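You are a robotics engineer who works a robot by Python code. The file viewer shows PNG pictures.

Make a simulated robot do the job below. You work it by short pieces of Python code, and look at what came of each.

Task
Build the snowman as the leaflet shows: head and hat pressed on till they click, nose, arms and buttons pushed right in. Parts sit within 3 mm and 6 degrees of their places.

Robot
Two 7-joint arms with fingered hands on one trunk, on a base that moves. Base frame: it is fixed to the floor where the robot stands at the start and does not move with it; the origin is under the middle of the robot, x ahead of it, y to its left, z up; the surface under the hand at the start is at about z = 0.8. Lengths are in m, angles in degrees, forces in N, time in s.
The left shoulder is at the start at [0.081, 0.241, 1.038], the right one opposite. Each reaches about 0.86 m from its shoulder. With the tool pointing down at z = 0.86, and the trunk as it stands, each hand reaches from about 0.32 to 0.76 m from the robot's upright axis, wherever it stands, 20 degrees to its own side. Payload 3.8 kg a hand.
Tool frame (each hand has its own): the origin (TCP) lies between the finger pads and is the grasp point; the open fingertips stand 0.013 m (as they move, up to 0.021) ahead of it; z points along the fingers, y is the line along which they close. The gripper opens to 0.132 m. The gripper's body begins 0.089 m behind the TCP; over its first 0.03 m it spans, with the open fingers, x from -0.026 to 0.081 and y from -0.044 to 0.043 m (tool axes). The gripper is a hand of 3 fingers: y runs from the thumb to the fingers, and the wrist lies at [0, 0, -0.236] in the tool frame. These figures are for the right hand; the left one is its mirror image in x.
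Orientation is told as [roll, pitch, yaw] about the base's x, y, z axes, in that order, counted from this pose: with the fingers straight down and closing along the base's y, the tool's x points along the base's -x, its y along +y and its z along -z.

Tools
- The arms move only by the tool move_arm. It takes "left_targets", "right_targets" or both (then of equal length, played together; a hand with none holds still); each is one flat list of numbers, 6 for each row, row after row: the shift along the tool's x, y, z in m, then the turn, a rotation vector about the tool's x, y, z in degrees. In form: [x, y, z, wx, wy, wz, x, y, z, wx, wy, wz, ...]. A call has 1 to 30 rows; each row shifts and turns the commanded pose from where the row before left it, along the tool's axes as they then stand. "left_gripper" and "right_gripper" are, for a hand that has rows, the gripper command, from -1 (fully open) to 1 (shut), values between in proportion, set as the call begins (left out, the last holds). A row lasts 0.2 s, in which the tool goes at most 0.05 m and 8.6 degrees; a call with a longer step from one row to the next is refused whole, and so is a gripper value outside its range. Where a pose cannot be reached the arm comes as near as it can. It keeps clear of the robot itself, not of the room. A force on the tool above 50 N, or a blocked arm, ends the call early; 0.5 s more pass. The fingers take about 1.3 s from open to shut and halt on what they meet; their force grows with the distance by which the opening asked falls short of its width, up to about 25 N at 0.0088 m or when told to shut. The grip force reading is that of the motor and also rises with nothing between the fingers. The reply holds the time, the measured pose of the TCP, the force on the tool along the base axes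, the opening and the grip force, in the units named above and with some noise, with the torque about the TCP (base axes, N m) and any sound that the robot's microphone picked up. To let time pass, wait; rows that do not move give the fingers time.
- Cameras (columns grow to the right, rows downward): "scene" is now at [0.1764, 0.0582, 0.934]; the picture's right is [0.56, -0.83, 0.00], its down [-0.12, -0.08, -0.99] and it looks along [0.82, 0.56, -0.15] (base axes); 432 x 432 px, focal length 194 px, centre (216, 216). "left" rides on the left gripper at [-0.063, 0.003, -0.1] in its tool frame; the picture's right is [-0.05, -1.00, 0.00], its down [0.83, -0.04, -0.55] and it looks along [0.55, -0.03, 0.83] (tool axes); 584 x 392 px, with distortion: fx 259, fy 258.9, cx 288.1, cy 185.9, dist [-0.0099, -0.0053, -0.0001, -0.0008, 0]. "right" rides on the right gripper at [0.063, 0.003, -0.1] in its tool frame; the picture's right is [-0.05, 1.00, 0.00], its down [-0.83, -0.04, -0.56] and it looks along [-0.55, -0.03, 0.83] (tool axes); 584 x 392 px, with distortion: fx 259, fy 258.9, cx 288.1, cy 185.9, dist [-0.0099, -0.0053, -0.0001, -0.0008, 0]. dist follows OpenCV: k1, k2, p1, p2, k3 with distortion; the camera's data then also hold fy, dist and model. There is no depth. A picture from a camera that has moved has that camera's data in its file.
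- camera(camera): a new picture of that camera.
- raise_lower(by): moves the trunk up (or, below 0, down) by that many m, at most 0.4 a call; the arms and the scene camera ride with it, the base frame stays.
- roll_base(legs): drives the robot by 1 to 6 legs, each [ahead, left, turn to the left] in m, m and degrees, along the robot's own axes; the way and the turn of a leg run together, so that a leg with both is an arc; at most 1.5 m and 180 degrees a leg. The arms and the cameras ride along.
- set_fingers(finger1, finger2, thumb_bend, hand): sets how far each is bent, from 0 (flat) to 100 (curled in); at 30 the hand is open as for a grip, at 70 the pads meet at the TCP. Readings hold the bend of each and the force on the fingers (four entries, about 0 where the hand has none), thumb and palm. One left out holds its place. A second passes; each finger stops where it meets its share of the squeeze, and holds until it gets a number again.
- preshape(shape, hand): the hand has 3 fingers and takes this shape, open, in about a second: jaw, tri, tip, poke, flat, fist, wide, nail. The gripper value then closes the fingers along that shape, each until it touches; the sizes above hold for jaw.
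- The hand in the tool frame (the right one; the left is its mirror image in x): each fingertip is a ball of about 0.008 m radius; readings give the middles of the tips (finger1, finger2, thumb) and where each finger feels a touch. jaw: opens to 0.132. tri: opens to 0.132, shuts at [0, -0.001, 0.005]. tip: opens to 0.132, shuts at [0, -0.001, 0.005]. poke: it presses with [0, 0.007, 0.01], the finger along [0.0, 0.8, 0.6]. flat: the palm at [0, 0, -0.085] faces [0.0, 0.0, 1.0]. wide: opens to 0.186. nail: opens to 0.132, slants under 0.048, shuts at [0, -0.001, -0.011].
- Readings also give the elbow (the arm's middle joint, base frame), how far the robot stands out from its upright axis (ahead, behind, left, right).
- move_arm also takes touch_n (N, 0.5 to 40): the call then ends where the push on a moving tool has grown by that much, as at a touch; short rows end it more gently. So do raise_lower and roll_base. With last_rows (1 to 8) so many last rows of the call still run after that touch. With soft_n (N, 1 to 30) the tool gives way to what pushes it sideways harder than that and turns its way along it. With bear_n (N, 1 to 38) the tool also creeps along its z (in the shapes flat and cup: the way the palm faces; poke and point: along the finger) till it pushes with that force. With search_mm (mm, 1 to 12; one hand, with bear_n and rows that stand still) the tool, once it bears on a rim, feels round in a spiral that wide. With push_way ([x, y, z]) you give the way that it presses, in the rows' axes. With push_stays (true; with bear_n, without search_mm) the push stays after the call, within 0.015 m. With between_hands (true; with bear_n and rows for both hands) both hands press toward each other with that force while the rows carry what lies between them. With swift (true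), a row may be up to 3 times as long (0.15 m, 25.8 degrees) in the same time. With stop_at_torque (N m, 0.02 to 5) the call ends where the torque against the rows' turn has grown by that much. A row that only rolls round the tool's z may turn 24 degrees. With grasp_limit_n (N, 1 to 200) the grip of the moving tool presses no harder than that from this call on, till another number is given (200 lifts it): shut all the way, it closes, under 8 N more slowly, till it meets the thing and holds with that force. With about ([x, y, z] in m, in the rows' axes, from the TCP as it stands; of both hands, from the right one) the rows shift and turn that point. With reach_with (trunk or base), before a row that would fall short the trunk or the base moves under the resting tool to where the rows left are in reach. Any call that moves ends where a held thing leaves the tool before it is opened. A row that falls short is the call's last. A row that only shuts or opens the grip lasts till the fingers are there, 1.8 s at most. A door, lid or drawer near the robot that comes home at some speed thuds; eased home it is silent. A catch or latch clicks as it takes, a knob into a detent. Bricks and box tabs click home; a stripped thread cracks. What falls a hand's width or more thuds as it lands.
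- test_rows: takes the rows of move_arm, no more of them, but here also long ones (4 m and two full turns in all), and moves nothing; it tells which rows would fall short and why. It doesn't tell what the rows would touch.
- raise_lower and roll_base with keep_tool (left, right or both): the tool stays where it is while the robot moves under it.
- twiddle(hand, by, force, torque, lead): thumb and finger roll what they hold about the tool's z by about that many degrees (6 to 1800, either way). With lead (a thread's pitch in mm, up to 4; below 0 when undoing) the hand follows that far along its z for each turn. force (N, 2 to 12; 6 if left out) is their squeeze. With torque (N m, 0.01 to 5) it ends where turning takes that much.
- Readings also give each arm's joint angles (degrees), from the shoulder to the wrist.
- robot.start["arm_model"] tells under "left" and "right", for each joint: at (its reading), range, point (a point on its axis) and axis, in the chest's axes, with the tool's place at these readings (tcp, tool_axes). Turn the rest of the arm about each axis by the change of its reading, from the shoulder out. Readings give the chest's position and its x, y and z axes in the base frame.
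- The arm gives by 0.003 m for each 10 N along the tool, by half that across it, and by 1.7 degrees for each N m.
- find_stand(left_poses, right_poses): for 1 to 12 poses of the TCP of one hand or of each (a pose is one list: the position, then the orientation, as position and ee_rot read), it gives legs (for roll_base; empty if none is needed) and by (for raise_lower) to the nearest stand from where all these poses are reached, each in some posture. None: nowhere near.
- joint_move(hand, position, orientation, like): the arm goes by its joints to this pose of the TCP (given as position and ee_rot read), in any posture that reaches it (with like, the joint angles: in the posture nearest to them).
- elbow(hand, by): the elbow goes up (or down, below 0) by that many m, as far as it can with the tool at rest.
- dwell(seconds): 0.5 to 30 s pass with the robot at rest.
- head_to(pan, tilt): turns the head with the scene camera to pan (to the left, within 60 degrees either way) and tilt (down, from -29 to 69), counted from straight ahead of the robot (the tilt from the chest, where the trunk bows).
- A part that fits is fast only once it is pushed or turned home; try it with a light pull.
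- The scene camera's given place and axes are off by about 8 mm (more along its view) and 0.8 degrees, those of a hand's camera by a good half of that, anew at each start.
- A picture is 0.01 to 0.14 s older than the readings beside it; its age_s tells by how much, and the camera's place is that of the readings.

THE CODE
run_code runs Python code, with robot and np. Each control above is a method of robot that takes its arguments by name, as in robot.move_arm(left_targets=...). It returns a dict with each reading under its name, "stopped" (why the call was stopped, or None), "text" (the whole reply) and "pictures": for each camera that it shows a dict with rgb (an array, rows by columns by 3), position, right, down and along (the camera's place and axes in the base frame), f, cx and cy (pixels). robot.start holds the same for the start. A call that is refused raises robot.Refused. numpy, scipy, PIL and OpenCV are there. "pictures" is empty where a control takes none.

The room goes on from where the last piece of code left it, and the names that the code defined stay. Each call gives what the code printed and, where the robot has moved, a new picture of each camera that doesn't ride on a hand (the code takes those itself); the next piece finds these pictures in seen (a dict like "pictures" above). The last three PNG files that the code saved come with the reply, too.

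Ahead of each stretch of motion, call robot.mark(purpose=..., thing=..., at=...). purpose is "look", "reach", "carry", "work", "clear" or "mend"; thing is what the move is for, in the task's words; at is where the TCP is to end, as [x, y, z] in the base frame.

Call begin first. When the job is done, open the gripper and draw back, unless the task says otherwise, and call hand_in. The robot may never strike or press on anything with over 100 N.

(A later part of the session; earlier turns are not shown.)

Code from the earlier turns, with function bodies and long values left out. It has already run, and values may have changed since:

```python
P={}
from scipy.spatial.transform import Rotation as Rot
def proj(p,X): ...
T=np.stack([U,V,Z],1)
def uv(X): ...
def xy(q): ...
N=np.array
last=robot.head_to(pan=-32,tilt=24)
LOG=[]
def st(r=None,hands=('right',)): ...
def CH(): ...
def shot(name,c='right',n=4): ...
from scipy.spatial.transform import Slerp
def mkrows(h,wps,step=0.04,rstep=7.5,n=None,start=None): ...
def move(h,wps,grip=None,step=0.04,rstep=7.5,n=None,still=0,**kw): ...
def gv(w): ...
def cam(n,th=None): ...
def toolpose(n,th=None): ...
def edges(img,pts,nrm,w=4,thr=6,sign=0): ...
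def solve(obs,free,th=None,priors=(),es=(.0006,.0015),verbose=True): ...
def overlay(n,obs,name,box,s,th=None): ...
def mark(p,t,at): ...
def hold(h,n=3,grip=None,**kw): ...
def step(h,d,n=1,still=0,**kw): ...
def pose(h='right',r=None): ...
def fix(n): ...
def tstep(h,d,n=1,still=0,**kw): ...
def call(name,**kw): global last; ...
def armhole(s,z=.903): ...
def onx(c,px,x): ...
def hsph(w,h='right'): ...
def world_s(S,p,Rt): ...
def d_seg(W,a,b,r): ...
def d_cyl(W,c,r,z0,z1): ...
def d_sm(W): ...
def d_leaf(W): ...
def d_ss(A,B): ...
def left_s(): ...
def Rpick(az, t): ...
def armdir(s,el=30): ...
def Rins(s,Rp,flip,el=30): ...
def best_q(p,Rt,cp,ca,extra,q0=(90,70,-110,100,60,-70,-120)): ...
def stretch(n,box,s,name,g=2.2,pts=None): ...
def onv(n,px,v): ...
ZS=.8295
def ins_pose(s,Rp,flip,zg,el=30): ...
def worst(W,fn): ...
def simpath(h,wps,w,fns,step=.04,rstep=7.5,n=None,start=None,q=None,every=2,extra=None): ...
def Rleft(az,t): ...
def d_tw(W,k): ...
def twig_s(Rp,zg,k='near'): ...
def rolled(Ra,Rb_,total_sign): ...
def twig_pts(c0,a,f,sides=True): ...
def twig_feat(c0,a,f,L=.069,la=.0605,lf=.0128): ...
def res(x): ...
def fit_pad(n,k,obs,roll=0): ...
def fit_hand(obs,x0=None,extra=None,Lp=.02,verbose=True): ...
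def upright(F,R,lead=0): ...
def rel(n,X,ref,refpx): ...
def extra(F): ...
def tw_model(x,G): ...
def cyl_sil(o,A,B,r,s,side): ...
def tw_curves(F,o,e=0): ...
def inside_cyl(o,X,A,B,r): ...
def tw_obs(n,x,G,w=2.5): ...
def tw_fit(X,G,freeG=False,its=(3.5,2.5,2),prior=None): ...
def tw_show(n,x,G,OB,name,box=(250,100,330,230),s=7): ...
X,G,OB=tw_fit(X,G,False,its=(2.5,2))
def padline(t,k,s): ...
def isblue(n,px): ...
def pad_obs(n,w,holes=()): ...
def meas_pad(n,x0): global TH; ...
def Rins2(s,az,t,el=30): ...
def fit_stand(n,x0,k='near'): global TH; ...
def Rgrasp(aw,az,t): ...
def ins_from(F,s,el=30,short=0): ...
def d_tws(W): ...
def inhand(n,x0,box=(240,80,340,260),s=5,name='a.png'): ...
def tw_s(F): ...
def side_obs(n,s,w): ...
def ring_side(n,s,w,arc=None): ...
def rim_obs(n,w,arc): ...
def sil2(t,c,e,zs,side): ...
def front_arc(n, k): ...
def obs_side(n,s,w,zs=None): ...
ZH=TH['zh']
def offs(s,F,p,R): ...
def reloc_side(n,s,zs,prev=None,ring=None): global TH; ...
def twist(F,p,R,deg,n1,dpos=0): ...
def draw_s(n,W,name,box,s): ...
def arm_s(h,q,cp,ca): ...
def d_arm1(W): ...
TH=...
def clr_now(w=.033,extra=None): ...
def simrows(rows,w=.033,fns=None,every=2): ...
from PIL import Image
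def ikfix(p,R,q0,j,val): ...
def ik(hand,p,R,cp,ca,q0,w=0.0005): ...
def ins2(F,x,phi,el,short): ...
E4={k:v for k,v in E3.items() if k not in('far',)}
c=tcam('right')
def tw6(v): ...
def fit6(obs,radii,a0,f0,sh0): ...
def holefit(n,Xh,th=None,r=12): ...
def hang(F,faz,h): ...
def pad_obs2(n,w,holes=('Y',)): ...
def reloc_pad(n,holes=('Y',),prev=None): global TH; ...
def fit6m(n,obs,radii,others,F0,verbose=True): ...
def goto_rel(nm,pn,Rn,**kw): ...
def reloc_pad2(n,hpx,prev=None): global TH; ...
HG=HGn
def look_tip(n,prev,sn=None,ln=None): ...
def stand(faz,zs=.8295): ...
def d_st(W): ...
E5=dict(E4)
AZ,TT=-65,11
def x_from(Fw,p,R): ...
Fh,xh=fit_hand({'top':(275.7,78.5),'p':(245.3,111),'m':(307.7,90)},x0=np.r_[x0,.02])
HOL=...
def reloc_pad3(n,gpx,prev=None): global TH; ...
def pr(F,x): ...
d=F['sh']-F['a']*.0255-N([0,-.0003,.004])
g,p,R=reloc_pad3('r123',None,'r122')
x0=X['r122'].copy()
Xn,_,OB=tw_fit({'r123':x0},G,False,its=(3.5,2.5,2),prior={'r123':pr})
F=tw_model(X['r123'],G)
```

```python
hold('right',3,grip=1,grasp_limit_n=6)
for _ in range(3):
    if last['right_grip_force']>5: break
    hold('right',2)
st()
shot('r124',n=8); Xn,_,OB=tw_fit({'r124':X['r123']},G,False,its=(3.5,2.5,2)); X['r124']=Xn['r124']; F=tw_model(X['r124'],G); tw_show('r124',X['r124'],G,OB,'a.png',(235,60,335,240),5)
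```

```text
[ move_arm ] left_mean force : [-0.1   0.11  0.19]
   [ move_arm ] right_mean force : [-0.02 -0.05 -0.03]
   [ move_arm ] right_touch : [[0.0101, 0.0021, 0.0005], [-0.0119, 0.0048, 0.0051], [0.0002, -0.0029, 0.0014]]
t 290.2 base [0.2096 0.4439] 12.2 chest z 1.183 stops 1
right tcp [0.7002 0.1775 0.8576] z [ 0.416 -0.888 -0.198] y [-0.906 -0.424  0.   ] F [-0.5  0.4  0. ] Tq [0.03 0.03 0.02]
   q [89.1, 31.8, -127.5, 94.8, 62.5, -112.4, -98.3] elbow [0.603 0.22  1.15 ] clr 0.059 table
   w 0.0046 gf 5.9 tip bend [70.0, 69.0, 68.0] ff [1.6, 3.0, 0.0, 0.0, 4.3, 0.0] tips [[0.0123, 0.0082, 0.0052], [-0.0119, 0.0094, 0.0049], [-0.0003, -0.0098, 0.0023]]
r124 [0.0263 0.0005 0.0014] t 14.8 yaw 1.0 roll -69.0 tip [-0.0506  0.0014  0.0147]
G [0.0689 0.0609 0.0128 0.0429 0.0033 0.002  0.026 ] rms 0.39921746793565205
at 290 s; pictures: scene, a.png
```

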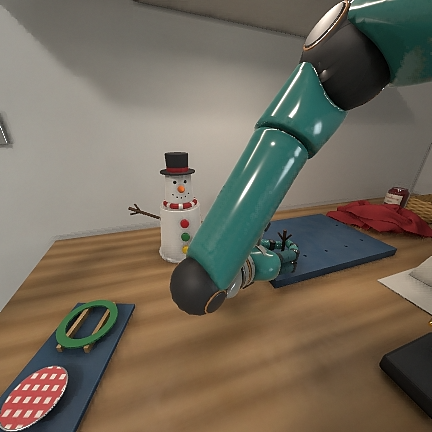

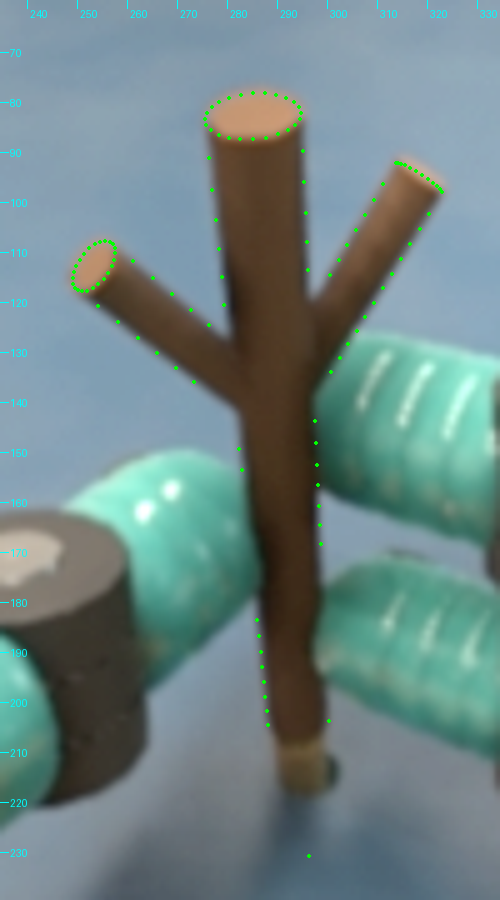

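```python
for i,(nm,kw,r) in enumerate(LOG):
    if i>=128 and 'right_touch' in r:
        tc=r['right_touch']; tp=N(r['right_fingertips'])
        try:
            an=[round(float(np.degrees(np.arctan2(N(t)[2]-p_[2],abs(N(t)[1]-p_[1]))))) for t,p_ in zip(tc,tp)]
        except Exception as e: an=None
        print(i,r['time'],'w',r['right_grip_width'],'gf',r['right_grip_force'],'ff',r['right_finger forces'][:5],'tips',tp[:,1:].tolist(),'touch',tc,'ang',an)
```

```text
128 214.9 w 0.0011 gf 9.9 ff [4.7, 4.1, 0.0, 0.0, 7.9] tips [[0.0094, 0.0057], [0.005, 0.0051], [-0.0097, 0.0044]] touch [[0.0093, 0.0033, 0.003], [-0.009, 0.0017, 0.0085], [0.0008, -0.0023, 0.0067]] ang [-24, 46, 17]
129 215.4 w 0.0011 gf 9.9 ff [4.8, 4.3, 0.0, 0.0, 7.9] tips [[0.0094, 0.0057], [0.0047, 0.0038], [-0.0097, 0.0044]] touch [[0.0099, 0.002, 0.0034], [-0.0086, 0.0013, 0.0086], [0.0014, -0.0029, 0.0057]] ang [-17, 55, 11]
130 216.2 w 0.0011 gf 10.2 ff [5.0, 3.7, 0.0, 0.1, 8.1] tips [[0.0094, 0.0057], [0.0047, 0.0038], [-0.0097, 0.0044]] touch [[0.0113, 0.0028, 0.0024], [-0.0085, 0.0022, 0.009], [0.0017, -0.0028, 0.006]] ang [-27, 64, 13]
131 217.3 w 0.0011 gf 9.6 ff [4.9, 3.3, 0.1, 0.0, 7.9] tips [[0.0083, 0.0048], [0.0064, 0.0045], [-0.0097, 0.0044]] touch [[0.0099, 0.0028, 0.0028], [-0.0072, 0.0034, 0.0117], [0.0015, -0.0038, 0.006]] ang [-20, 67, 15]
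132 219.3 w 0.0006 gf 10.5 ff [5.7, 2.9, 0.1, 0.0, 8.4] tips [[0.0083, 0.0048], [0.0058, 0.0057], [-0.0074, 0.0035]] touch [[0.009, 0.0034, 0.0033], [-0.0073, 0.004, 0.0139], [0.0018, -0.0022, 0.0052]] ang [-17, 78, 18]
133 220.4 w 0.0008 gf 3.9 ff [3.2, 1.2, 0.0, 0.0, 4.2] tips [[0.0083, 0.0048], [0.0063, 0.0047], [-0.0093, 0.0025]] touch [[0.009, 0.0033, 0.0029], [-0.0075, 0.0037, 0.0128], [0.0014, -0.0021, 0.0047]] ang [-21, 72, 17]
134 221.0 w 0.0003 gf 3.8 ff [2.9, 1.0, 0.0, 0.0, 3.9] tips [[0.0083, 0.0048], [0.0063, 0.0047], [-0.009, 0.0038]] touch [[0.009, 0.0027, 0.0031], [-0.0075, 0.004, 0.0141], [0.0024, -0.0026, 0.0047]] ang [-17, 76, 8]
135 222.2 w 0.0002 gf 3.7 ff [2.1, 0.7, 0.1, 0.0, 2.9] tips [[0.0083, 0.0048], [0.0063, 0.0047], [-0.009, 0.0038]] touch [[0.0076, 0.0035, 0.0018], [-0.007, 0.005, 0.0144], [0.002, -0.0032, 0.0048]] ang [-32, 82, 10]
136 223.1 w 0.0 gf 3.3 ff [1.8, 0.7, 0.0, 0.0, 2.4] tips [[0.0083, 0.0048], [0.0067, 0.0056], [-0.009, 0.0038]] touch [[0.0082, 0.0029, 0.003], [-0.007, 0.0051, 0.0138], [0.0023, -0.0021, 0.0048]] ang [-18, 79, 8]
137 224.3 w 0.0 gf 3.1 ff [1.9, 0.7, 0.0, 0.0, 2.5] tips [[0.0083, 0.0048], [0.0067, 0.0056], [-0.009, 0.0038]] touch [[0.008, 0.0023, 0.0031], [-0.0064, 0.0059, 0.014], [0.0023, -0.0016, 0.0046]] ang [-16, 85, 6]
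138 225.3 w 0.0 gf 3.4 ff [1.9, 0.6, 0.0, 0.0, 2.5] tips [[0.0083, 0.0048], [0.0067, 0.0056], [-0.009, 0.0038]] touch [[0.0084, 0.0031, 0.0035], [-0.0072, 0.0054, 0.014], [0.0025, -0.0012, 0.0058]] ang [-14, 81, 14]
141 229.9 w 0.0007 gf 2.9 ff [1.1, 1.2, 0.1, 0.1, 2.4] tips [[0.0091, 0.0059], [0.009, 0.0064], [-0.0122, 0.0049]] touch [[0.0113, 0.0026, 0.0043], [-0.0108, 0.0035, 0.0068], [-0.0001, -0.0045, 0.005]] ang [-14, 4, 1]
142 230.5 w 0.0022 gf 5.7 ff [2.3, 3.8, 0.1, 0.0, 5.5] tips [[0.008, 0.0054], [0.009, 0.0064], [-0.0114, 0.0042]] touch [[0.0109, 0.0025, 0.003], [-0.0114, 0.0032, 0.0065], [-0.0001, -0.0042, 0.0043]] ang [-24, 1, 1]
143 231.7 w 0.0027 gf 5.8 ff [2.4, 2.8, 0.1, 0.1, 5.4] tips [[0.008, 0.0054], [0.009, 0.0064], [-0.0114, 0.0042]] touch [[0.0108, 0.0036, 0.0028], [-0.0104, 0.0029, 0.0059], [0.0003, -0.0039, 0.0045]] ang [-31, -5, 2]
144 233.2 w 0.0027 gf 6.4 ff [2.3, 2.8, 0.0, 0.0, 5.4] tips [[0.008, 0.0054], [0.009, 0.0064], [-0.0114, 0.0042]] touch [[0.0113, 0.0031, 0.0036], [-0.0106, 0.0025, 0.0074], [-0.0004, -0.0038, 0.0038]] ang [-20, 9, -3]
145 239.7 w 0.0027 gf 5.8 ff [2.4, 2.7, 0.1, 0.1, 5.2] tips [[0.008, 0.0054], [0.009, 0.0064], [-0.0114, 0.0042]] touch [[0.0117, 0.003, 0.002], [-0.0106, 0.0028, 0.0067], [0.0, -0.0036, 0.0042]] ang [-34, 3, 0]
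146 241.0 w 0.0027 gf 6.1 ff [2.4, 2.6, 0.1, 0.0, 5.3] tips [[0.008, 0.0054], [0.009, 0.0064], [-0.0114, 0.0042]] touch [[0.0105, 0.0028, 0.0024], [-0.012, 0.003, 0.0074], [-0.0004, -0.0028, 0.004]] ang [-30, 9, -1]
147 241.8 w 0.0027 gf 6.1 ff [2.4, 2.6, 0.0, 0.1, 5.3] tips [[0.008, 0.0054], [0.009, 0.0064], [-0.0114, 0.0042]] touch [[0.0108, 0.0031, 0.0023], [-0.0119, 0.0026, 0.0072], [0.0011, -0.0036, 0.0041]] ang [-32, 7, -1]
148 243.4 w 0.0029 gf 5.8 ff [2.5, 2.8, 0.0, 0.1, 5.3] tips [[0.0094, 0.0049], [0.009, 0.0052], [-0.0114, 0.0042]] touch [[0.0112, 0.0035, 0.002], [-0.0112, 0.0038, 0.0067], [0.0005, -0.0041, 0.0044]] ang [-26, 16, 2]
149 244.9 w 0.003 gf 5.9 ff [2.7, 3.0, 0.0, 0.0, 5.7] tips [[0.0094, 0.0049], [0.0076, 0.005], [-0.0114, 0.0042]] touch [[0.0109, 0.0033, 0.0036], [-0.0113, 0.0034, 0.0068], [-0.0001, -0.004, 0.0038]] ang [-12, 23, -3]
150 246.2 w 0.003 gf 5.6 ff [2.6, 3.0, 0.0, 0.0, 5.7] tips [[0.0094, 0.0049], [0.0076, 0.005], [-0.0114, 0.0042]] touch [[0.0111, 0.0029, 0.0014], [-0.0115, 0.0026, 0.0068], [0.0002, -0.0038, 0.0044]] ang [-28, 20, 2]
151 246.8 w 0.003 gf 5.2 ff [2.6, 3.6, 0.1, 0.0, 5.8] tips [[0.0094, 0.0049], [0.0076, 0.005], [-0.0114, 0.0042]] touch [[0.0112, 0.0028, 0.0032], [-0.0111, 0.0028, 0.0071], [-0.0006, -0.0049, 0.004]] ang [-14, 24, -2]
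152 248.2 w 0.003 gf 6.3 ff [2.6, 3.7, 0.1, 0.0, 5.8] tips [[0.0094, 0.0049], [0.0076, 0.005], [-0.0114, 0.0042]] touch [[0.0108, 0.0026, 0.0038], [-0.0107, 0.0033, 0.0069], [0.0001, -0.0037, 0.0046]] ang [-9, 24, 3]
153 248.8 w 0.003 gf 6.3 ff [2.6, 3.6, 0.0, 0.0, 5.8] tips [[0.0094, 0.0049], [0.0076, 0.005], [-0.0114, 0.0042]] touch [[0.0107, 0.003, 0.0021], [-0.0108, 0.0027, 0.0065], [0.0006, -0.0045, 0.0037]] ang [-24, 17, -4]
155 251.7 w 0.0005 gf 4.2 ff [1.0, 2.5, 0.0, 0.0, 3.2] tips [[0.0082, 0.0044], [0.0085, 0.0066], [-0.0108, 0.0049]] touch [[0.0113, 0.0029, 0.0032], [-0.0114, 0.0033, 0.0066], [-0.0002, -0.0044, 0.0039]] ang [-13, 0, -9]
156 252.4 w 0.0012 gf 4.1 ff [1.5, 3.5, 0.0, 0.1, 4.8] tips [[0.0082, 0.0044], [0.0085, 0.0066], [-0.0099, 0.004]] touch [[0.0114, 0.003, 0.0028], [-0.0107, 0.0023, 0.0074], [-0.0001, -0.003, 0.0043]] ang [-17, 7, 2]
159 256.3 w 0.0005 gf 4.5 ff [1.7, 3.0, 0.0, 0.1, 4.6] tips [[0.0103, 0.0048], [0.0101, 0.0069], [-0.0102, 0.0049]] touch [[0.0122, 0.0042, 0.0022], [-0.0105, 0.0039, 0.0074], [-0.0002, -0.0029, 0.004]] ang [-23, 5, -7]
160 257.6 w 0.0006 gf 3.4 ff [1.6, 3.5, 0.1, 0.0, 4.3] tips [[0.0103, 0.0048], [0.0112, 0.0057], [-0.0098, 0.0046]] touch [[0.0103, 0.0042, 0.0016], [-0.0098, 0.0051, 0.007], [0.0, -0.002, 0.0042]] ang [-28, 12, -3]
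161 258.5 w 0.0006 gf 4.0 ff [1.8, 2.9, 0.0, 0.0, 4.6] tips [[0.0103, 0.0048], [0.0101, 0.0058], [-0.0098, 0.0046]] touch [[0.0112, 0.0042, 0.0015], [-0.0105, 0.0045, 0.0079], [-0.0001, -0.0031, 0.0039]] ang [-28, 21, -6]
169 273.3 w 0.0018 gf 5.9 ff [3.7, 2.0, 0.1, 0.1, 6.1] tips [[0.008, 0.0065], [0.0091, 0.0044], [-0.0119, 0.0038]] touch [[0.0106, 0.002, 0.0034], [-0.0107, 0.0035, 0.0069], [0.0008, -0.0039, 0.0054]] ang [-27, 24, 11]
179 290.2 w 0.0046 gf 5.9 ff [1.6, 3.0, 0.0, 0.0, 4.3] tips [[0.0082, 0.0052], [0.0094, 0.0049], [-0.0098, 0.0023]] touch [[0.0101, 0.0021, 0.0005], [-0.0119, 0.0048, 0.0051], [0.0002, -0.0029, 0.0014]] ang [-38, 2, -7]
at 290 s; pictures: none, as the robot has not moved
```

```python
p,R=toolpose('r123'); F3=tw_model(X['r123'],G); S=p+R@(F3['sh']-F3['a']*.026)
Rn=Rpick(AZ,6.0); pn=S-Rn@N([0,0,.0052]); pk=uv(pose('right')[0]); Rk=T.T@pose('right')[1]
rows=mkrows('right',[(pk+pn-p,T@Rn)],n=3); print(robot.test_rows(right_targets=[float(x) for x in rows.ravel()])['text'], pn-p)
q,e,ea=ik('right',xy(pk+pn-p),T@Rn,*CH(),N(last['right_joint angles'],float),w=.002); W=np.r_[world_s(hsph(.02),pn,Rn),arm_s('right',q,*CH())]
over=(W[:,0]>.65-W[:,3])&(W[:,1]<.2236+W[:,3]); print(q.round(0),'table %.3f pad %.3f'%((W[:,2]-W[:,3]).min()-.8,(W[over,2]-W[over,3]).min()-.82),{k:round(float(f(W)),3) for k,f in E5.items()})
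```

```text
every row is in reach
right fingertips at the last pose, as now bent (base frame): [[0.563, 0.44, 0.868], [0.56, 0.44, 0.844], [0.573, 0.456, 0.856]] [-0.0007  0.0019 -0.0001]
[  90.   26. -133.   91.   66. -112.  -96.] table 0.019 pad 0.014 {'sm': 0.107, 'leaf': 0.198, 'gun': 0.141, 'pad': -0.001, 'head': 0.106, 'left': 0.235, 'twig': 0.004}
at 290 s; pictures: scene
```

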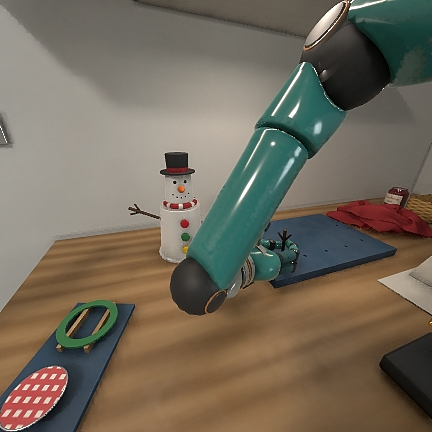

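```python
rows=np.r_[np.zeros((1,6)),rows]
call('move_arm',right_targets=[float(x) for x in rows.ravel()],right_gripper=float(gv(.018))); st()
shot('r125',n=8); g,p,R=reloc_pad3('r125',None,'r123')
x0=N([.026,0,.0052,np.radians(8),.03,np.radians(-67)])
Xn,_,OB=tw_fit({'r125':x0},G,False,its=(5,3.5,2.5,2),prior={'r125':pr}); X['r125']=Xn['r125']; F=tw_model(X['r125'],G); print('sh world',p+R@F['sh'],'dir',R@F['a'],'f',R@F['f'])
tw_show('r125',X['r125'],G,OB,'a.png',(235,60,335,240),5)
```

```text
t 292.3 base [0.2096 0.4439] 12.2 chest z 1.1829 stops 1
right tcp [0.6983 0.1813 0.8562] z [ 0.421 -0.902 -0.099] y [-0.906 -0.423 -0.   ] F [ 0.5 -1.2  0.4] Tq [-0.05 -0.02  0.02]
   q [87.8, 27.6, -130.2, 90.3, 63.6, -115.2, -97.4] elbow [0.602 0.239 1.135] clr 0.035 table
   w 0.0192 gf 0.1 tip bend [65.0, 65.0, 64.0] ff [0.1, 0.0, 0.0, 0.0, 0.0, 0.1] tips [[0.012, 0.017, 0.0055], [-0.0119, 0.0172, 0.0053], [-0.0007, -0.0187, 0.0033]]
e_r125 [ 0.0024 -0.0002 -0.0007 -0.0031  0.     -0.0029] +- [0.0002 0.0007 0.0003 0.0007 0.0013 0.0008]
rms 0.4
hole px [[295.4756 215.465 ]]
r125 [0.0258 0.001  0.0041] t 10.3 yaw 1.1 roll -70.0 tip [-0.051   0.002   0.0133]
G [0.0689 0.0609 0.0128 0.0429 0.0033 0.002  0.026 ] rms 0.3480101672570855
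sh world [0.6997 0.1745 0.8293] dir [ 0.015  -0.0807 -0.9967] f [ 0.7114  0.7013 -0.0459]
at 292 s; pictures: scene, a.png
```

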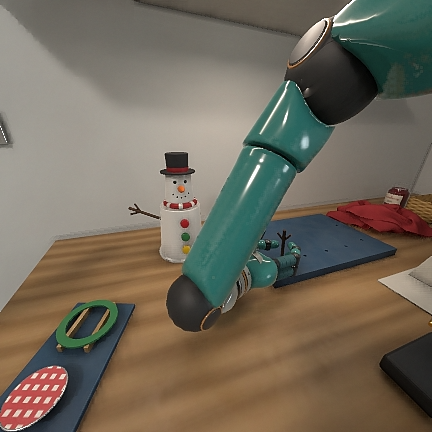

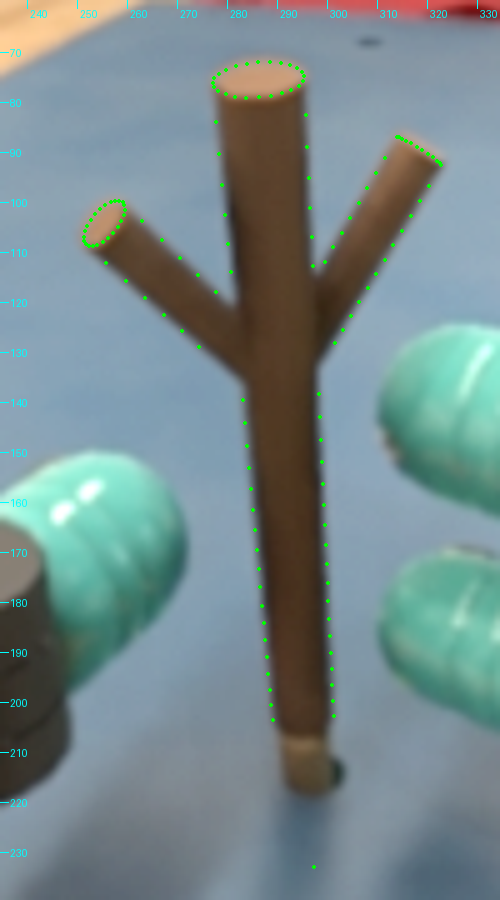

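```python
hold('right',3,grip=1,grasp_limit_n=6)
for _ in range(3):
    if last['right_grip_force']>5: break
    hold('right',2)
st()
shot('r126',n=8); Xn,_,OB=tw_fit({'r126':X['r125']},G,False,its=(3.5,2.5,2)); X['r126']=Xn['r126']; F=tw_model(X['r126'],G); tw_show('r126',X['r126'],G,OB,'a.png',(235,60,335,240),5)
```

```text
[ move_arm ] left_mean force : [-0.05 -0.17  0.16]
   [ move_arm ] right_mean force : [-0.06 -0.06  0.12]
   [ move_arm ] right_touch : [[0.0113, 0.002, 0.0023], [-0.0125, 0.0032, 0.0065], [0.0, -0.0037, 0.0034]]
t 294.0 base [0.2096 0.4439] 12.2 chest z 1.1829 stops 1
right tcp [0.6984 0.1809 0.8561] z [ 0.419 -0.902 -0.101] y [-0.907 -0.421 -0.001] F [-1.2  0.2  0. ] Tq [ 0.01 -0.03 -0.02]
   q [87.8, 27.7, -130.2, 90.4, 63.6, -115.2, -97.3] elbow [0.602 0.239 1.135] clr 0.035 table
   w 0.0036 gf 6.1 tip bend [70.0, 69.0, 68.0] ff [2.6, 2.8, 0.0, 0.0, 5.0, 0.0] tips [[0.0122, 0.008, 0.0048], [-0.0123, 0.0094, 0.0055], [0.0001, -0.0112, 0.0053]]
r126 [0.0255 0.0001 0.0034] t 10.4 yaw 1.7 roll -70.4 tip [-0.0506  0.0016  0.0127]
G [0.0689 0.0609 0.0128 0.0429 0.0033 0.002  0.026 ] rms 0.39352483873592803
at 294 s; pictures: scene, a.png
```

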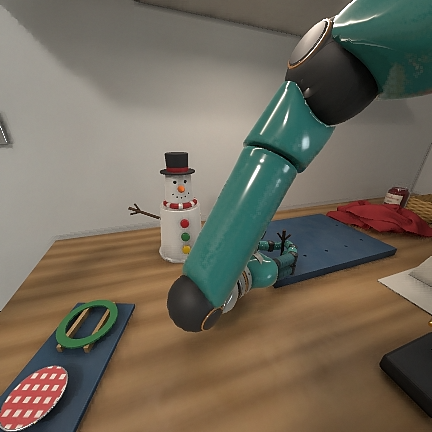

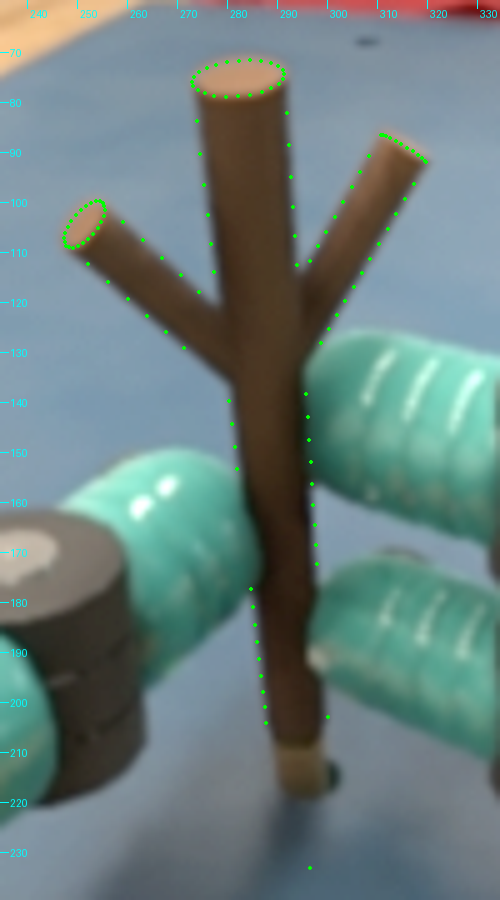

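```python
p,R=toolpose('r125'); aw=R@F['a']
pi,Ri=ins_from(F,-1,29,short=.0045)
mark('carry','second twig arm',pi)
step('right',-aw*.024,n=5); st()
shot('r127',n=8); Xn,_,OB=tw_fit({'r127':X['r126']},G,False,its=(3.5,2.5,2)); X['r127']=Xn['r127']; F=tw_model(X['r127'],G); tw_show('r127',X['r127'],G,OB,'a.png',(235,60,335,240),5)
pi,Ri=ins_from(F,-1,29,short=.0045); W=world_s(hsph(.016),pi,Ri); print(pi,Ri,worst(W,d_sm))
pp,_=ins_from(F,-1,29,short=.041)
pk=uv(pose('right')[0]); Ra=T.T@pose('right')[1]; sl=Slerp([0,1],Rot.from_matrix([Ra,Ri])); print(np.degrees(Rot.from_matrix(Ra.T@Ri).magnitude()))
wps=[(pk+[.025,.005,.03],T@sl(.25).as_matrix()),(N([.79,.21,.94]),T@sl(.7).as_matrix()),(pp-armdir(-1)*.016,T@sl(.95).as_matrix()),(pp,T@Ri)]
_=simpath('right',wps,.003,E4,extra=tw_s(F),every=1,step=.03)
```

```text
[ move_arm ] right_touch : [[0.0114, 0.0018, 0.0025], [-0.0114, 0.0029, 0.0061], [0.0, -0.004, 0.0031]]
t 295.4 base [0.2096 0.4439] 12.2 chest z 1.1823 stops 1
right tcp [0.7002 0.1837 0.8811] z [ 0.421 -0.902 -0.101] y [-0.906 -0.423 -0.001] F [ 0.6  0.3 -0.7] Tq [ 0.01 -0.   -0.02]
   q [91.9, 29.4, -130.4, 94.9, 65.6, -115.8, -96.7] elbow [0.603 0.238 1.161] clr 0.061 table
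   w 0.0032 gf 6.1 tip bend [70.0, 69.0, 68.0] ff [2.7, 2.5, 0.0, 0.1, 5.2, 0.0] tips [[0.0122, 0.008, 0.0048], [-0.0123, 0.0094, 0.0055], [0.0001, -0.0112, 0.0053]]
r127 [0.0256 0.     0.0035] t 12.5 yaw 1.3 roll -70.5 tip [-0.0504  0.0012  0.0147]
G [0.0689 0.0609 0.0128 0.0429 0.0033 0.002  0.026 ] rms 0.4567067987922067
[0.8389 0.2936 0.9101] [[ 0.1742 -0.3448  0.9224]
 [-0.9034 -0.4287  0.0103]
 [ 0.3919 -0.835  -0.3862]] [('th2', 0.007), ('th3', 0.0078), ('th1', 0.0079)]
78.62674198129781
  0 [0.706 0.184 0.894] [  97.   31. -133.  102.   65. -110.  -92.] e0 sm 0.110 leaf 0.207 gun 0.131 shelf 0.175 pad 0.017 head 0.084 arm1 0.187 left 0.219
  1 [0.715 0.186 0.905] [ 100.   35. -133.  108.   60. -107.  -89.] e0 sm 0.107 leaf 0.207 gun 0.131 shelf 0.160 pad 0.028 head 0.071 arm1 0.190 left 0.222
  2 [0.726 0.189 0.913] [ 102.   40. -132.  113.   54. -105.  -88.] e0 sm 0.104 leaf 0.200 gun 0.131 shelf 0.151 pad 0.037 head 0.065 arm1 0.194 left 0.231
  3 [0.738 0.192 0.921] [ 103.   45. -130.  117.   47. -103.  -87.] e0 sm 0.102 leaf 0.189 gun 0.126 shelf 0.149 pad 0.047 head 0.065 arm1 0.194 left 0.243
  4 [0.751 0.195 0.929] [ 102.   51. -128.  120.   39. -101.  -88.] e0 sm 0.100 leaf 0.175 gun 0.122 shelf 0.151 pad 0.056 head 0.071 arm1 0.193 left 0.258
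  5 [0.765 0.199 0.935] [ 101.   56. -126.  122.   32.  -97.  -89.] e0 sm 0.098 leaf 0.158 gun 0.120 shelf 0.158 pad 0.065 head 0.081 arm1 0.192 left 0.274
  6 [0.78  0.205 0.939] [ 101.   61. -124.  123.   25.  -92.  -89.] e0 sm 0.090 leaf 0.145 gun 0.119 shelf 0.165 pad 0.072 head 0.095 arm1 0.186 left 0.291
  7 [0.795 0.213 0.94 ] [ 100.   64. -124.  122.   19.  -86.  -87.] e0 sm 0.074 leaf 0.134 gun 0.118 shelf 0.173 pad 0.077 head 0.111 arm1 0.171 left 0.306
  8 [0.815 0.224 0.939] [  99.   66. -123.  120.   13.  -78.  -84.] e0 sm 0.055 leaf 0.125 gun 0.121 shelf 0.178 pad 0.080 head 0.129 arm1 0.152 left 0.317
  9 [0.833 0.24  0.937] [  97.   67. -122.  117.    7.  -72.  -80.] e0 sm 0.034 leaf 0.117 gun 0.126 shelf 0.183 pad 0.082 head 0.144 arm1 0.131 left 0.325
  10 [0.838 0.262 0.928] [  94.   66. -121.  116.   -0.  -69.  -74.] e0 sm 0.008 leaf 0.105 gun 0.119 shelf 0.187 pad 0.075 head 0.149 arm1 0.106 left 0.327
min {'sm': 0.008, 'leaf': 0.105, 'gun': 0.118, 'shelf': 0.149, 'pad': 0.017, 'head': 0.065, 'arm1': 0.106, 'left': 0.219} 11 rows
at 295 s; pictures: scene, a.png
```

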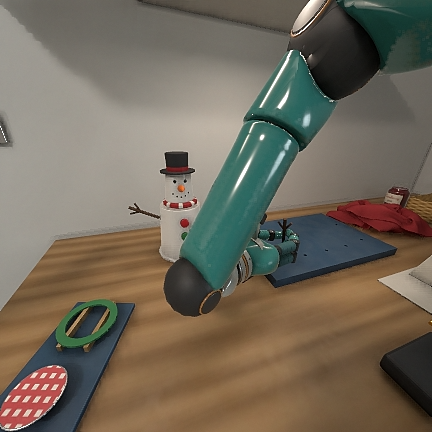

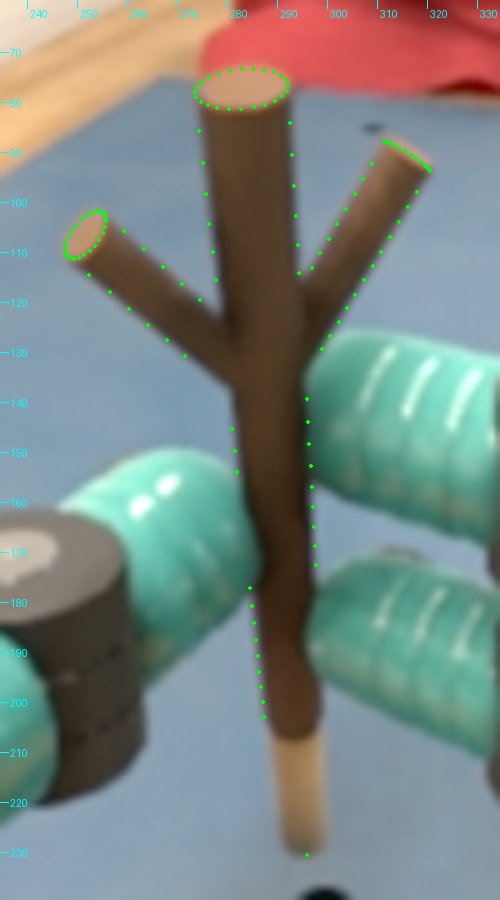

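```python
move('right',wps,step=.03); st(); W=clr_now(.003,tw_s(F))
shot('r128',n=8); Xn,_,OB=tw_fit({'r128':X['r127']},G,False,its=(3.5,2.5,2)); X['r128']=Xn['r128']; F=tw_model(X['r128'],G)
Image.fromarray(np.clip(P['r128']['rgb'].astype(float)*1.2,0,255).astype('uint8')).resize((1168,784),Image.LANCZOS).save('b.png')
stretch('r128',(235,160,375,300),6,'a.png',1.4,pts=np.concatenate([proj(c,F['tip']),proj(c,F['sh']),proj(cam('r128'),armhole(-1,ZH))]))
```

```text
[ move_arm ] right_touch : [[0.0105, 0.0016, 0.0026], [-0.0115, 0.0037, 0.0056], [-0.0005, -0.0045, 0.0034]]
t 298.1 base [0.2097 0.4439] 12.2 chest z 1.183 stops 1
right tcp [0.8409 0.2652 0.9269] z [ 0.923  0.011 -0.386] y [-0.344 -0.431 -0.834] F [ 0.5 -0.2  0.1] Tq [ 0.01 -0.    0.02]
   q [92.6, 65.4, -119.5, 114.9, 0.0, -68.7, -74.9] elbow [0.565 0.06  1.23 ] clr 0.101 leafTop
   w 0.0032 gf 5.9 tip bend [70.0, 69.0, 68.0] ff [2.5, 2.4, 0.0, 0.1, 5.0, 0.0] tips [[0.0122, 0.008, 0.0048], [-0.0123, 0.0094, 0.0055], [0.0001, -0.0112, 0.0053]]
{'sm': 0.006, 'leaf': 0.104, 'gun': 0.121, 'shelf': 0.189, 'pad': 0.074, 'head': 0.148, 'arm1': 0.103, 'far': 0.293, 'left': 0.324}
r128 [0.0251 0.     0.0044] t 16.7 yaw 0.5 roll -70.1 tip [-0.0489  0.0005  0.0191]
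G [0.0689 0.0609 0.0128 0.0429 0.0033 0.002  0.026 ] rms 0.3771371082064218
at 298 s; pictures: scene, b.png, a.png
```

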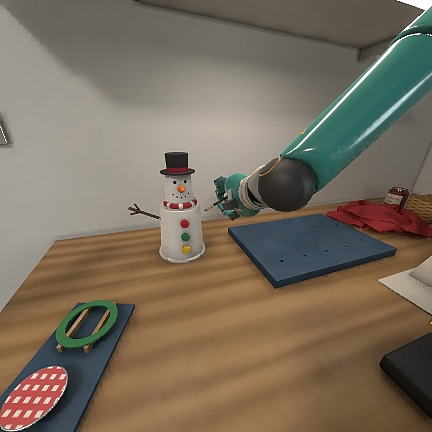

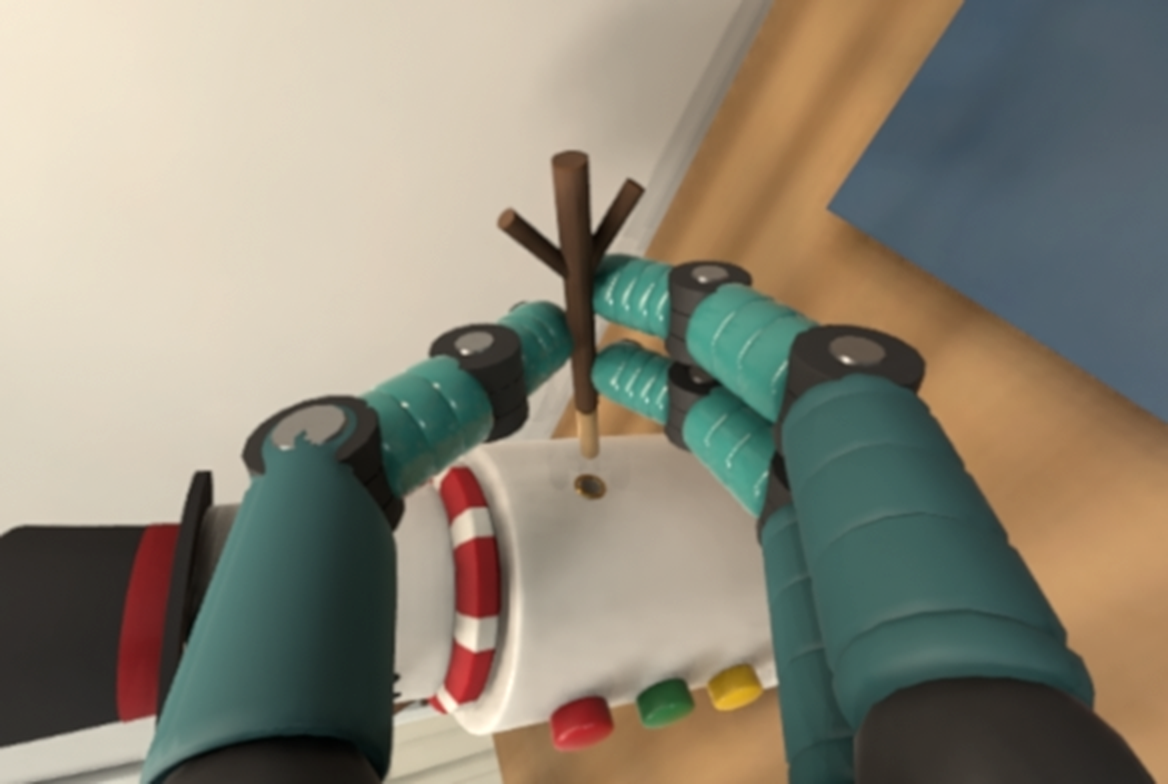

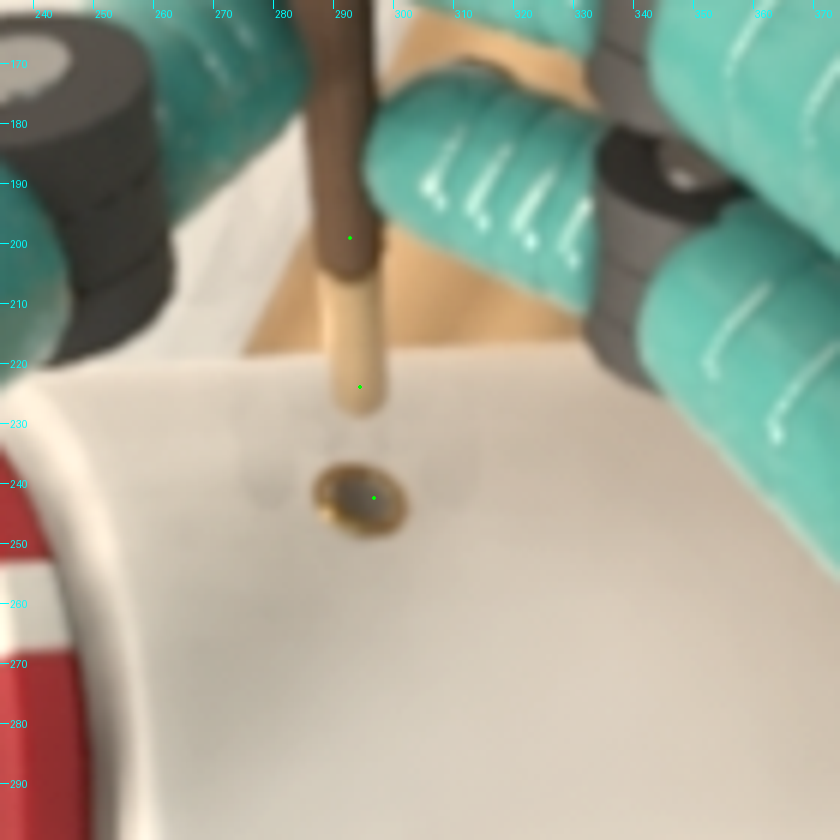

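```python
def endpx(n,F,key,r,w=5):
    # image row of the lower outline of the disc at F[key], measured and modelled
    a=F['a']; e1=np.cross(a,[0,1,0.]); e1/=np.linalg.norm(e1); e2=np.cross(a,e1); an=np.radians(np.arange(0,360,3.))
    q=proj(c,F[key]+r*(np.cos(an)[:,None]*e1+np.sin(an)[:,None]*e2)); i=q[:,1].argmax(); return q[i]
def meas_end(n,px,w=6):
    pts=N([px+[dx,0] for dx in (-1,0,1)]); e,ok=edges(P[n]['rgb'],pts,np.tile([0,1.],(3,1)),w,4,0); return e[ok,1].mean() if ok.any() else np.nan
for n in ('r112','r113','r122','r123','r125','r126','r127','r128','r92','r93','r94','r95'):
    Fn=tw_model(X[n],G); s_=endpx(n,Fn,'sh',.0033); t_=endpx(n,Fn,'tip',.003)
    print(n,X[n][:3],np.degrees(X[n][3]).round(1),'sh model %.1f meas %.1f | tip model %.1f meas %.1f'%(s_[1],meas_end(n,s_,5),t_[1],meas_end(n,t_,6)))
```

```text
r112 [0.0251 0.0042 0.0494] 16.3 sh model 163.8 meas 164.7 | tip model 187.7 meas nan
r113 [0.0338 0.0007 0.0038] 16.0 sh model 214.2 meas 214.7 | tip model 236.7 meas nan
r122 [ 0.0255 -0.0022  0.0013] 12.7 sh model 210.6 meas 209.5 | tip model 237.1 meas nan
r123 [ 0.026  -0.0002  0.0032] 13.0 sh model 208.6 meas 207.5 | tip model 234.8 meas nan
r125 [0.0258 0.001  0.0041] 10.3 sh model 208.9 meas 207.2 | tip model 236.9 meas nan
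r126 [0.0255 0.0001 0.0034] 10.4 sh model 209.2 meas 209.2 | tip model 237.2 meas nan
r127 [0.0256 0.     0.0035] 12.5 sh model 208.1 meas 207.8 | tip model 234.8 meas 238.1
r128 [0.0251 0.     0.0044] 16.7 sh model 204.1 meas 206.9 | tip model 228.2 meas 229.1
r92 [ 0.0379 -0.0001  0.004 ] 17.7 sh model 216.6 meas 217.1 | tip model 237.3 meas 240.3
r93 [ 0.0379 -0.0001  0.004 ] 17.6 sh model 216.7 meas 217.1 | tip model 237.4 meas 240.2
r94 [0.0381 0.0001 0.0039] 18.6 sh model 216.0 meas 216.5 | tip model 236.1 meas 233.8
r95 [0.0381 0.0001 0.0039] 18.9 sh model 215.7 meas 216.2 | tip model 235.6 meas 236.5
at 298 s; pictures: none, as the robot has not moved
```

```python
def inhand2(n,x0,its=(3.5,2.5,2),shy=None):
    F0=tw_model(x0,G); ym=shy or meas_end(n,endpx(n,F0,'sh',.0033),4)
    def pr(F,x): return np.r_[np.tile((endpx(n,F,'sh',.0033)[1]+.2-ym)/.4,12),np.tile((x[2]-.0035)/.001,4)]
    Xn,_,OB=tw_fit({n:N(x0)},G,False,its=its,prior={n:pr}); X[n]=Xn[n]; F=tw_model(X[n],G)
    print('shoulder meas %.1f model %.1f; tip model %.1f'%(ym,endpx(n,F,'sh',.0033)[1],endpx(n,F,'tip',.003)[1])); return F,OB
F,OB=inhand2('r128',X['r127']); tw_show('r128',X['r128'],G,OB,'a.png',(235,60,335,260),5)
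for Lp in (.022,.023,.024,.025): Fq=dict(F); Fq['tip']=F['sh']+F['a']*Lp; print(Lp,endpx('r128',Fq,'tip',.003))
cc=cam('r128'); 
for side in (1,-1): print(side,proj(cc,sil2(TH,cc,0,N([.82,.84,.86,.88,.9,.915]),side)).round(0).tolist())
```

```text
r128 [0.0254 0.0001 0.0033] t 15.1 yaw 0.6 roll -69.3 tip [-0.0496  0.0006  0.0167]
G [0.0689 0.0609 0.0128 0.0429 0.0033 0.002  0.026 ] rms 0.40314261083767705
shoulder meas 206.9 model 206.6; tip model 231.7
0.022 [294.4296 228.1464]
0.023 [294.4934 229.0368]
0.024 [294.5566 229.9188]
0.025 [294.6192 230.7922]
1 [[342.0, 215.0], [326.0, 215.0], [307.0, 216.0], [287.0, 217.0], [265.0, 219.0], [246.0, 220.0]]
-1 [[366.0, 338.0], [348.0, 343.0], [327.0, 347.0], [304.0, 352.0], [278.0, 358.0], [256.0, 363.0]]
at 298 s; pictures: a.png
```

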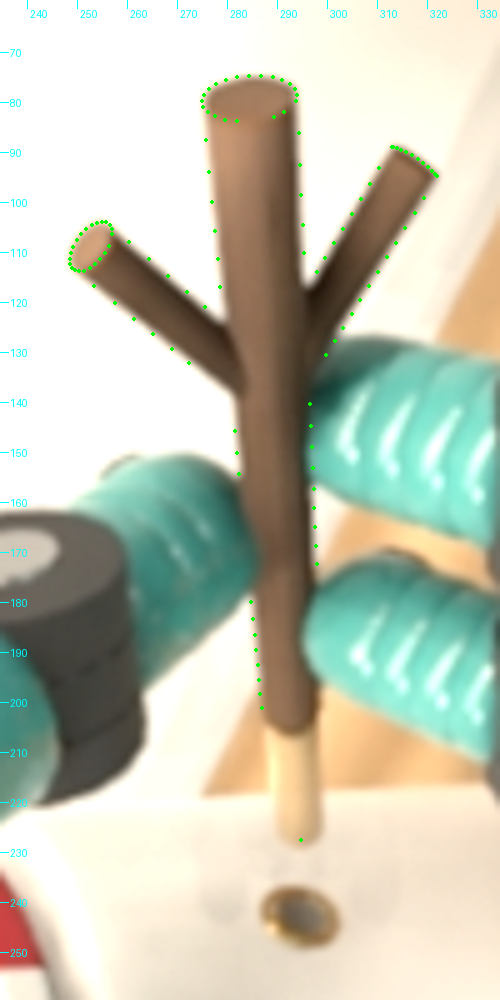

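```python
ZM={1:N([.84,.844,.848,.852,.856,.86,.88,.884,.888,.905,.91,.914]),-1:N([.842,.846,.85,.878,.882,.908,.912,.916])}
g,p,R=reloc_side('r128',-1,ZM); overlay('r128',g,'b.png',(230,200,400,385),5); al,l=offs(-1,F,p,R)
print('ring px',proj(cam('r128'),armhole(-1,ZH)))
shot('s44','scene',12); W3=N([p+R@F[k] for k in('sh','top','p','m')]+[p+R@(F['sh']+F['a']*.023),armhole(-1,ZH)]); stretch('s44',(185,180,235,225),14,'a.png',1.3,pts=proj(cam('s44'),W3))
```

```text
e [-0.001  -0.0015  0.0002]
tip along -0.0145  up -0.0011  +u 0.0018 | dir el 29.3  +u 2.6 | fork off vertical -1.0
ring px [[295.6398 242.9011]]
at 298 s; pictures: b.png, a.png
```

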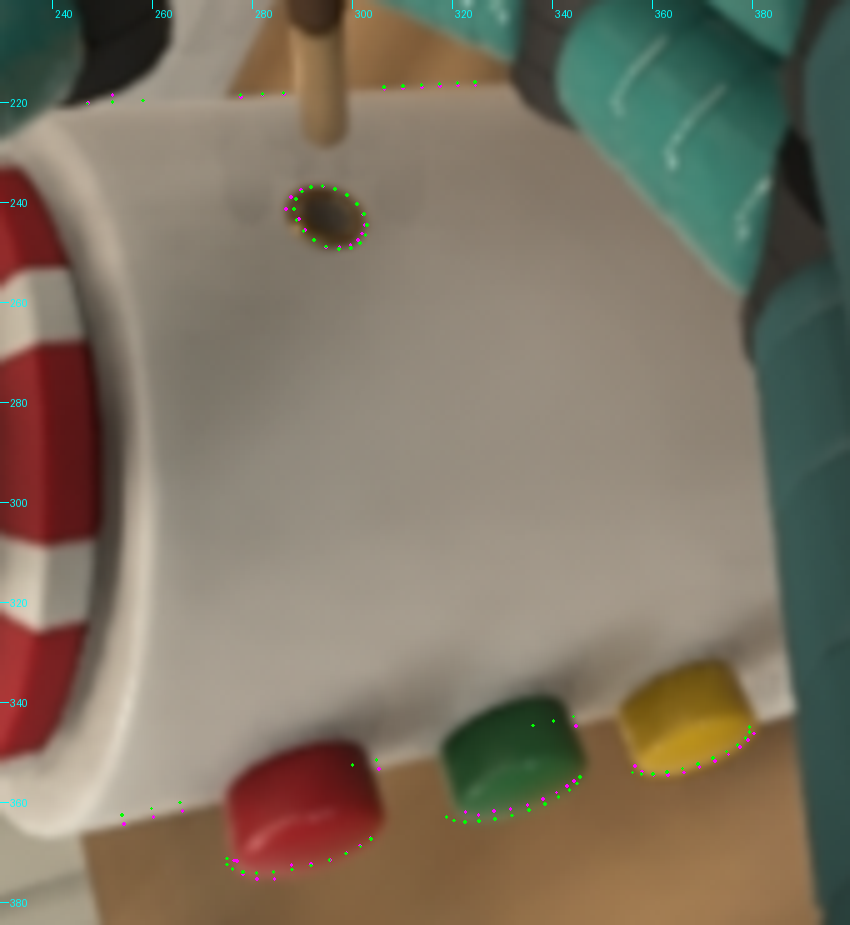

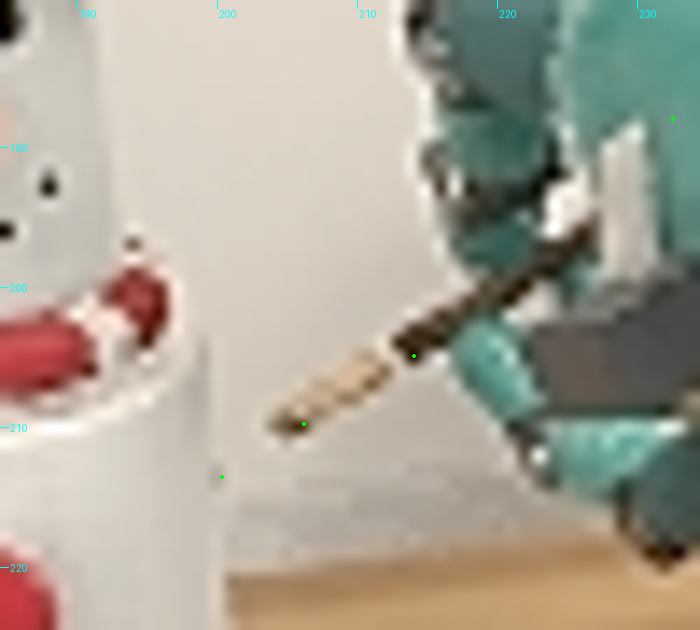

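```python
def aim(F,along,el=29.5,up_=.0007,du=0):
    a=armdir(-1,el); up=N([0,0,1.])-a*a[2]; up/=np.linalg.norm(up)
    _,Ri=ins_from(F,-1,el); return armhole(-1,ZH)+armdir(-1)*along+up*up_+N([du,0,0])-Ri@F['tip'],Ri
pn,Rn=aim(F,-.002,du=-.0004); print(pn-p)
goto_rel('r128',pn,Rn,n=3); 
shot('r129',n=8); F,OB=inhand2('r129',X['r128']); g,p,R=reloc_side('r129',-1,ZM,'r128'); al,l=offs(-1,F,p,R); st()
stretch('r129',(270,190,320,250),12,'a.png',1.4,pts=np.concatenate([proj(c,F['sh']+F['a']*.023),proj(c,F['sh']),proj(cam('r129'),armhole(-1,ZH))]))
shot('s45','scene',12); W3=N([p+R@F[k] for k in('sh',)]+[p+R@(F['sh']+F['a']*.023),armhole(-1,ZH)]); stretch('s45',(185,190,225,225),14,'b.png',1.3,pts=proj(cam('s45'),W3))
```

```text
[ 0.0005  0.0116 -0.0044]
   [ move_arm ] right_touch : [[0.0108, 0.0026, 0.0028], [-0.0108, 0.0025, 0.0056], [-0.0006, -0.0032, 0.0042]]
r129 [0.0253 0.     0.0032] t 12.3 yaw -1.5 roll -69.9 tip [-0.0501 -0.0013  0.0142]
G [0.0689 0.0609 0.0128 0.0429 0.0033 0.002  0.026 ] rms 0.34894034206096153
shoulder meas 208.6 model 208.3; tip model 235.1
e [-0.0004 -0.0018  0.0006]
tip along -0.0027  up 0.0023  +u -0.0027 | dir el 26.4  +u -1.7 | fork off vertical 0.5
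t 298.9 base [0.2096 0.4439] 12.2 chest z 1.183 stops 1
right tcp [0.8394 0.2754 0.9229] z [ 0.907  0.037 -0.419] y [-0.361 -0.442 -0.821] F [0.4 1.  0.1] Tq [ 0.02 -0.06  0.  ]
   q [93.1, 64.8, -119.4, 114.3, 1.4, -66.0, -76.1] elbow [0.566 0.064 1.23 ] clr 0.105 leafTop
   w 0.0032 gf 5.7 tip bend [70.0, 70.0, 68.0] ff [2.3, 2.8, 0.1, 0.0, 5.2, 0.0] tips [[0.0117, 0.0079, 0.0055], [-0.0123, 0.0094, 0.0055], [0.0001, -0.0112, 0.0053]]
at 299 s; pictures: scene, a.png, b.png
```

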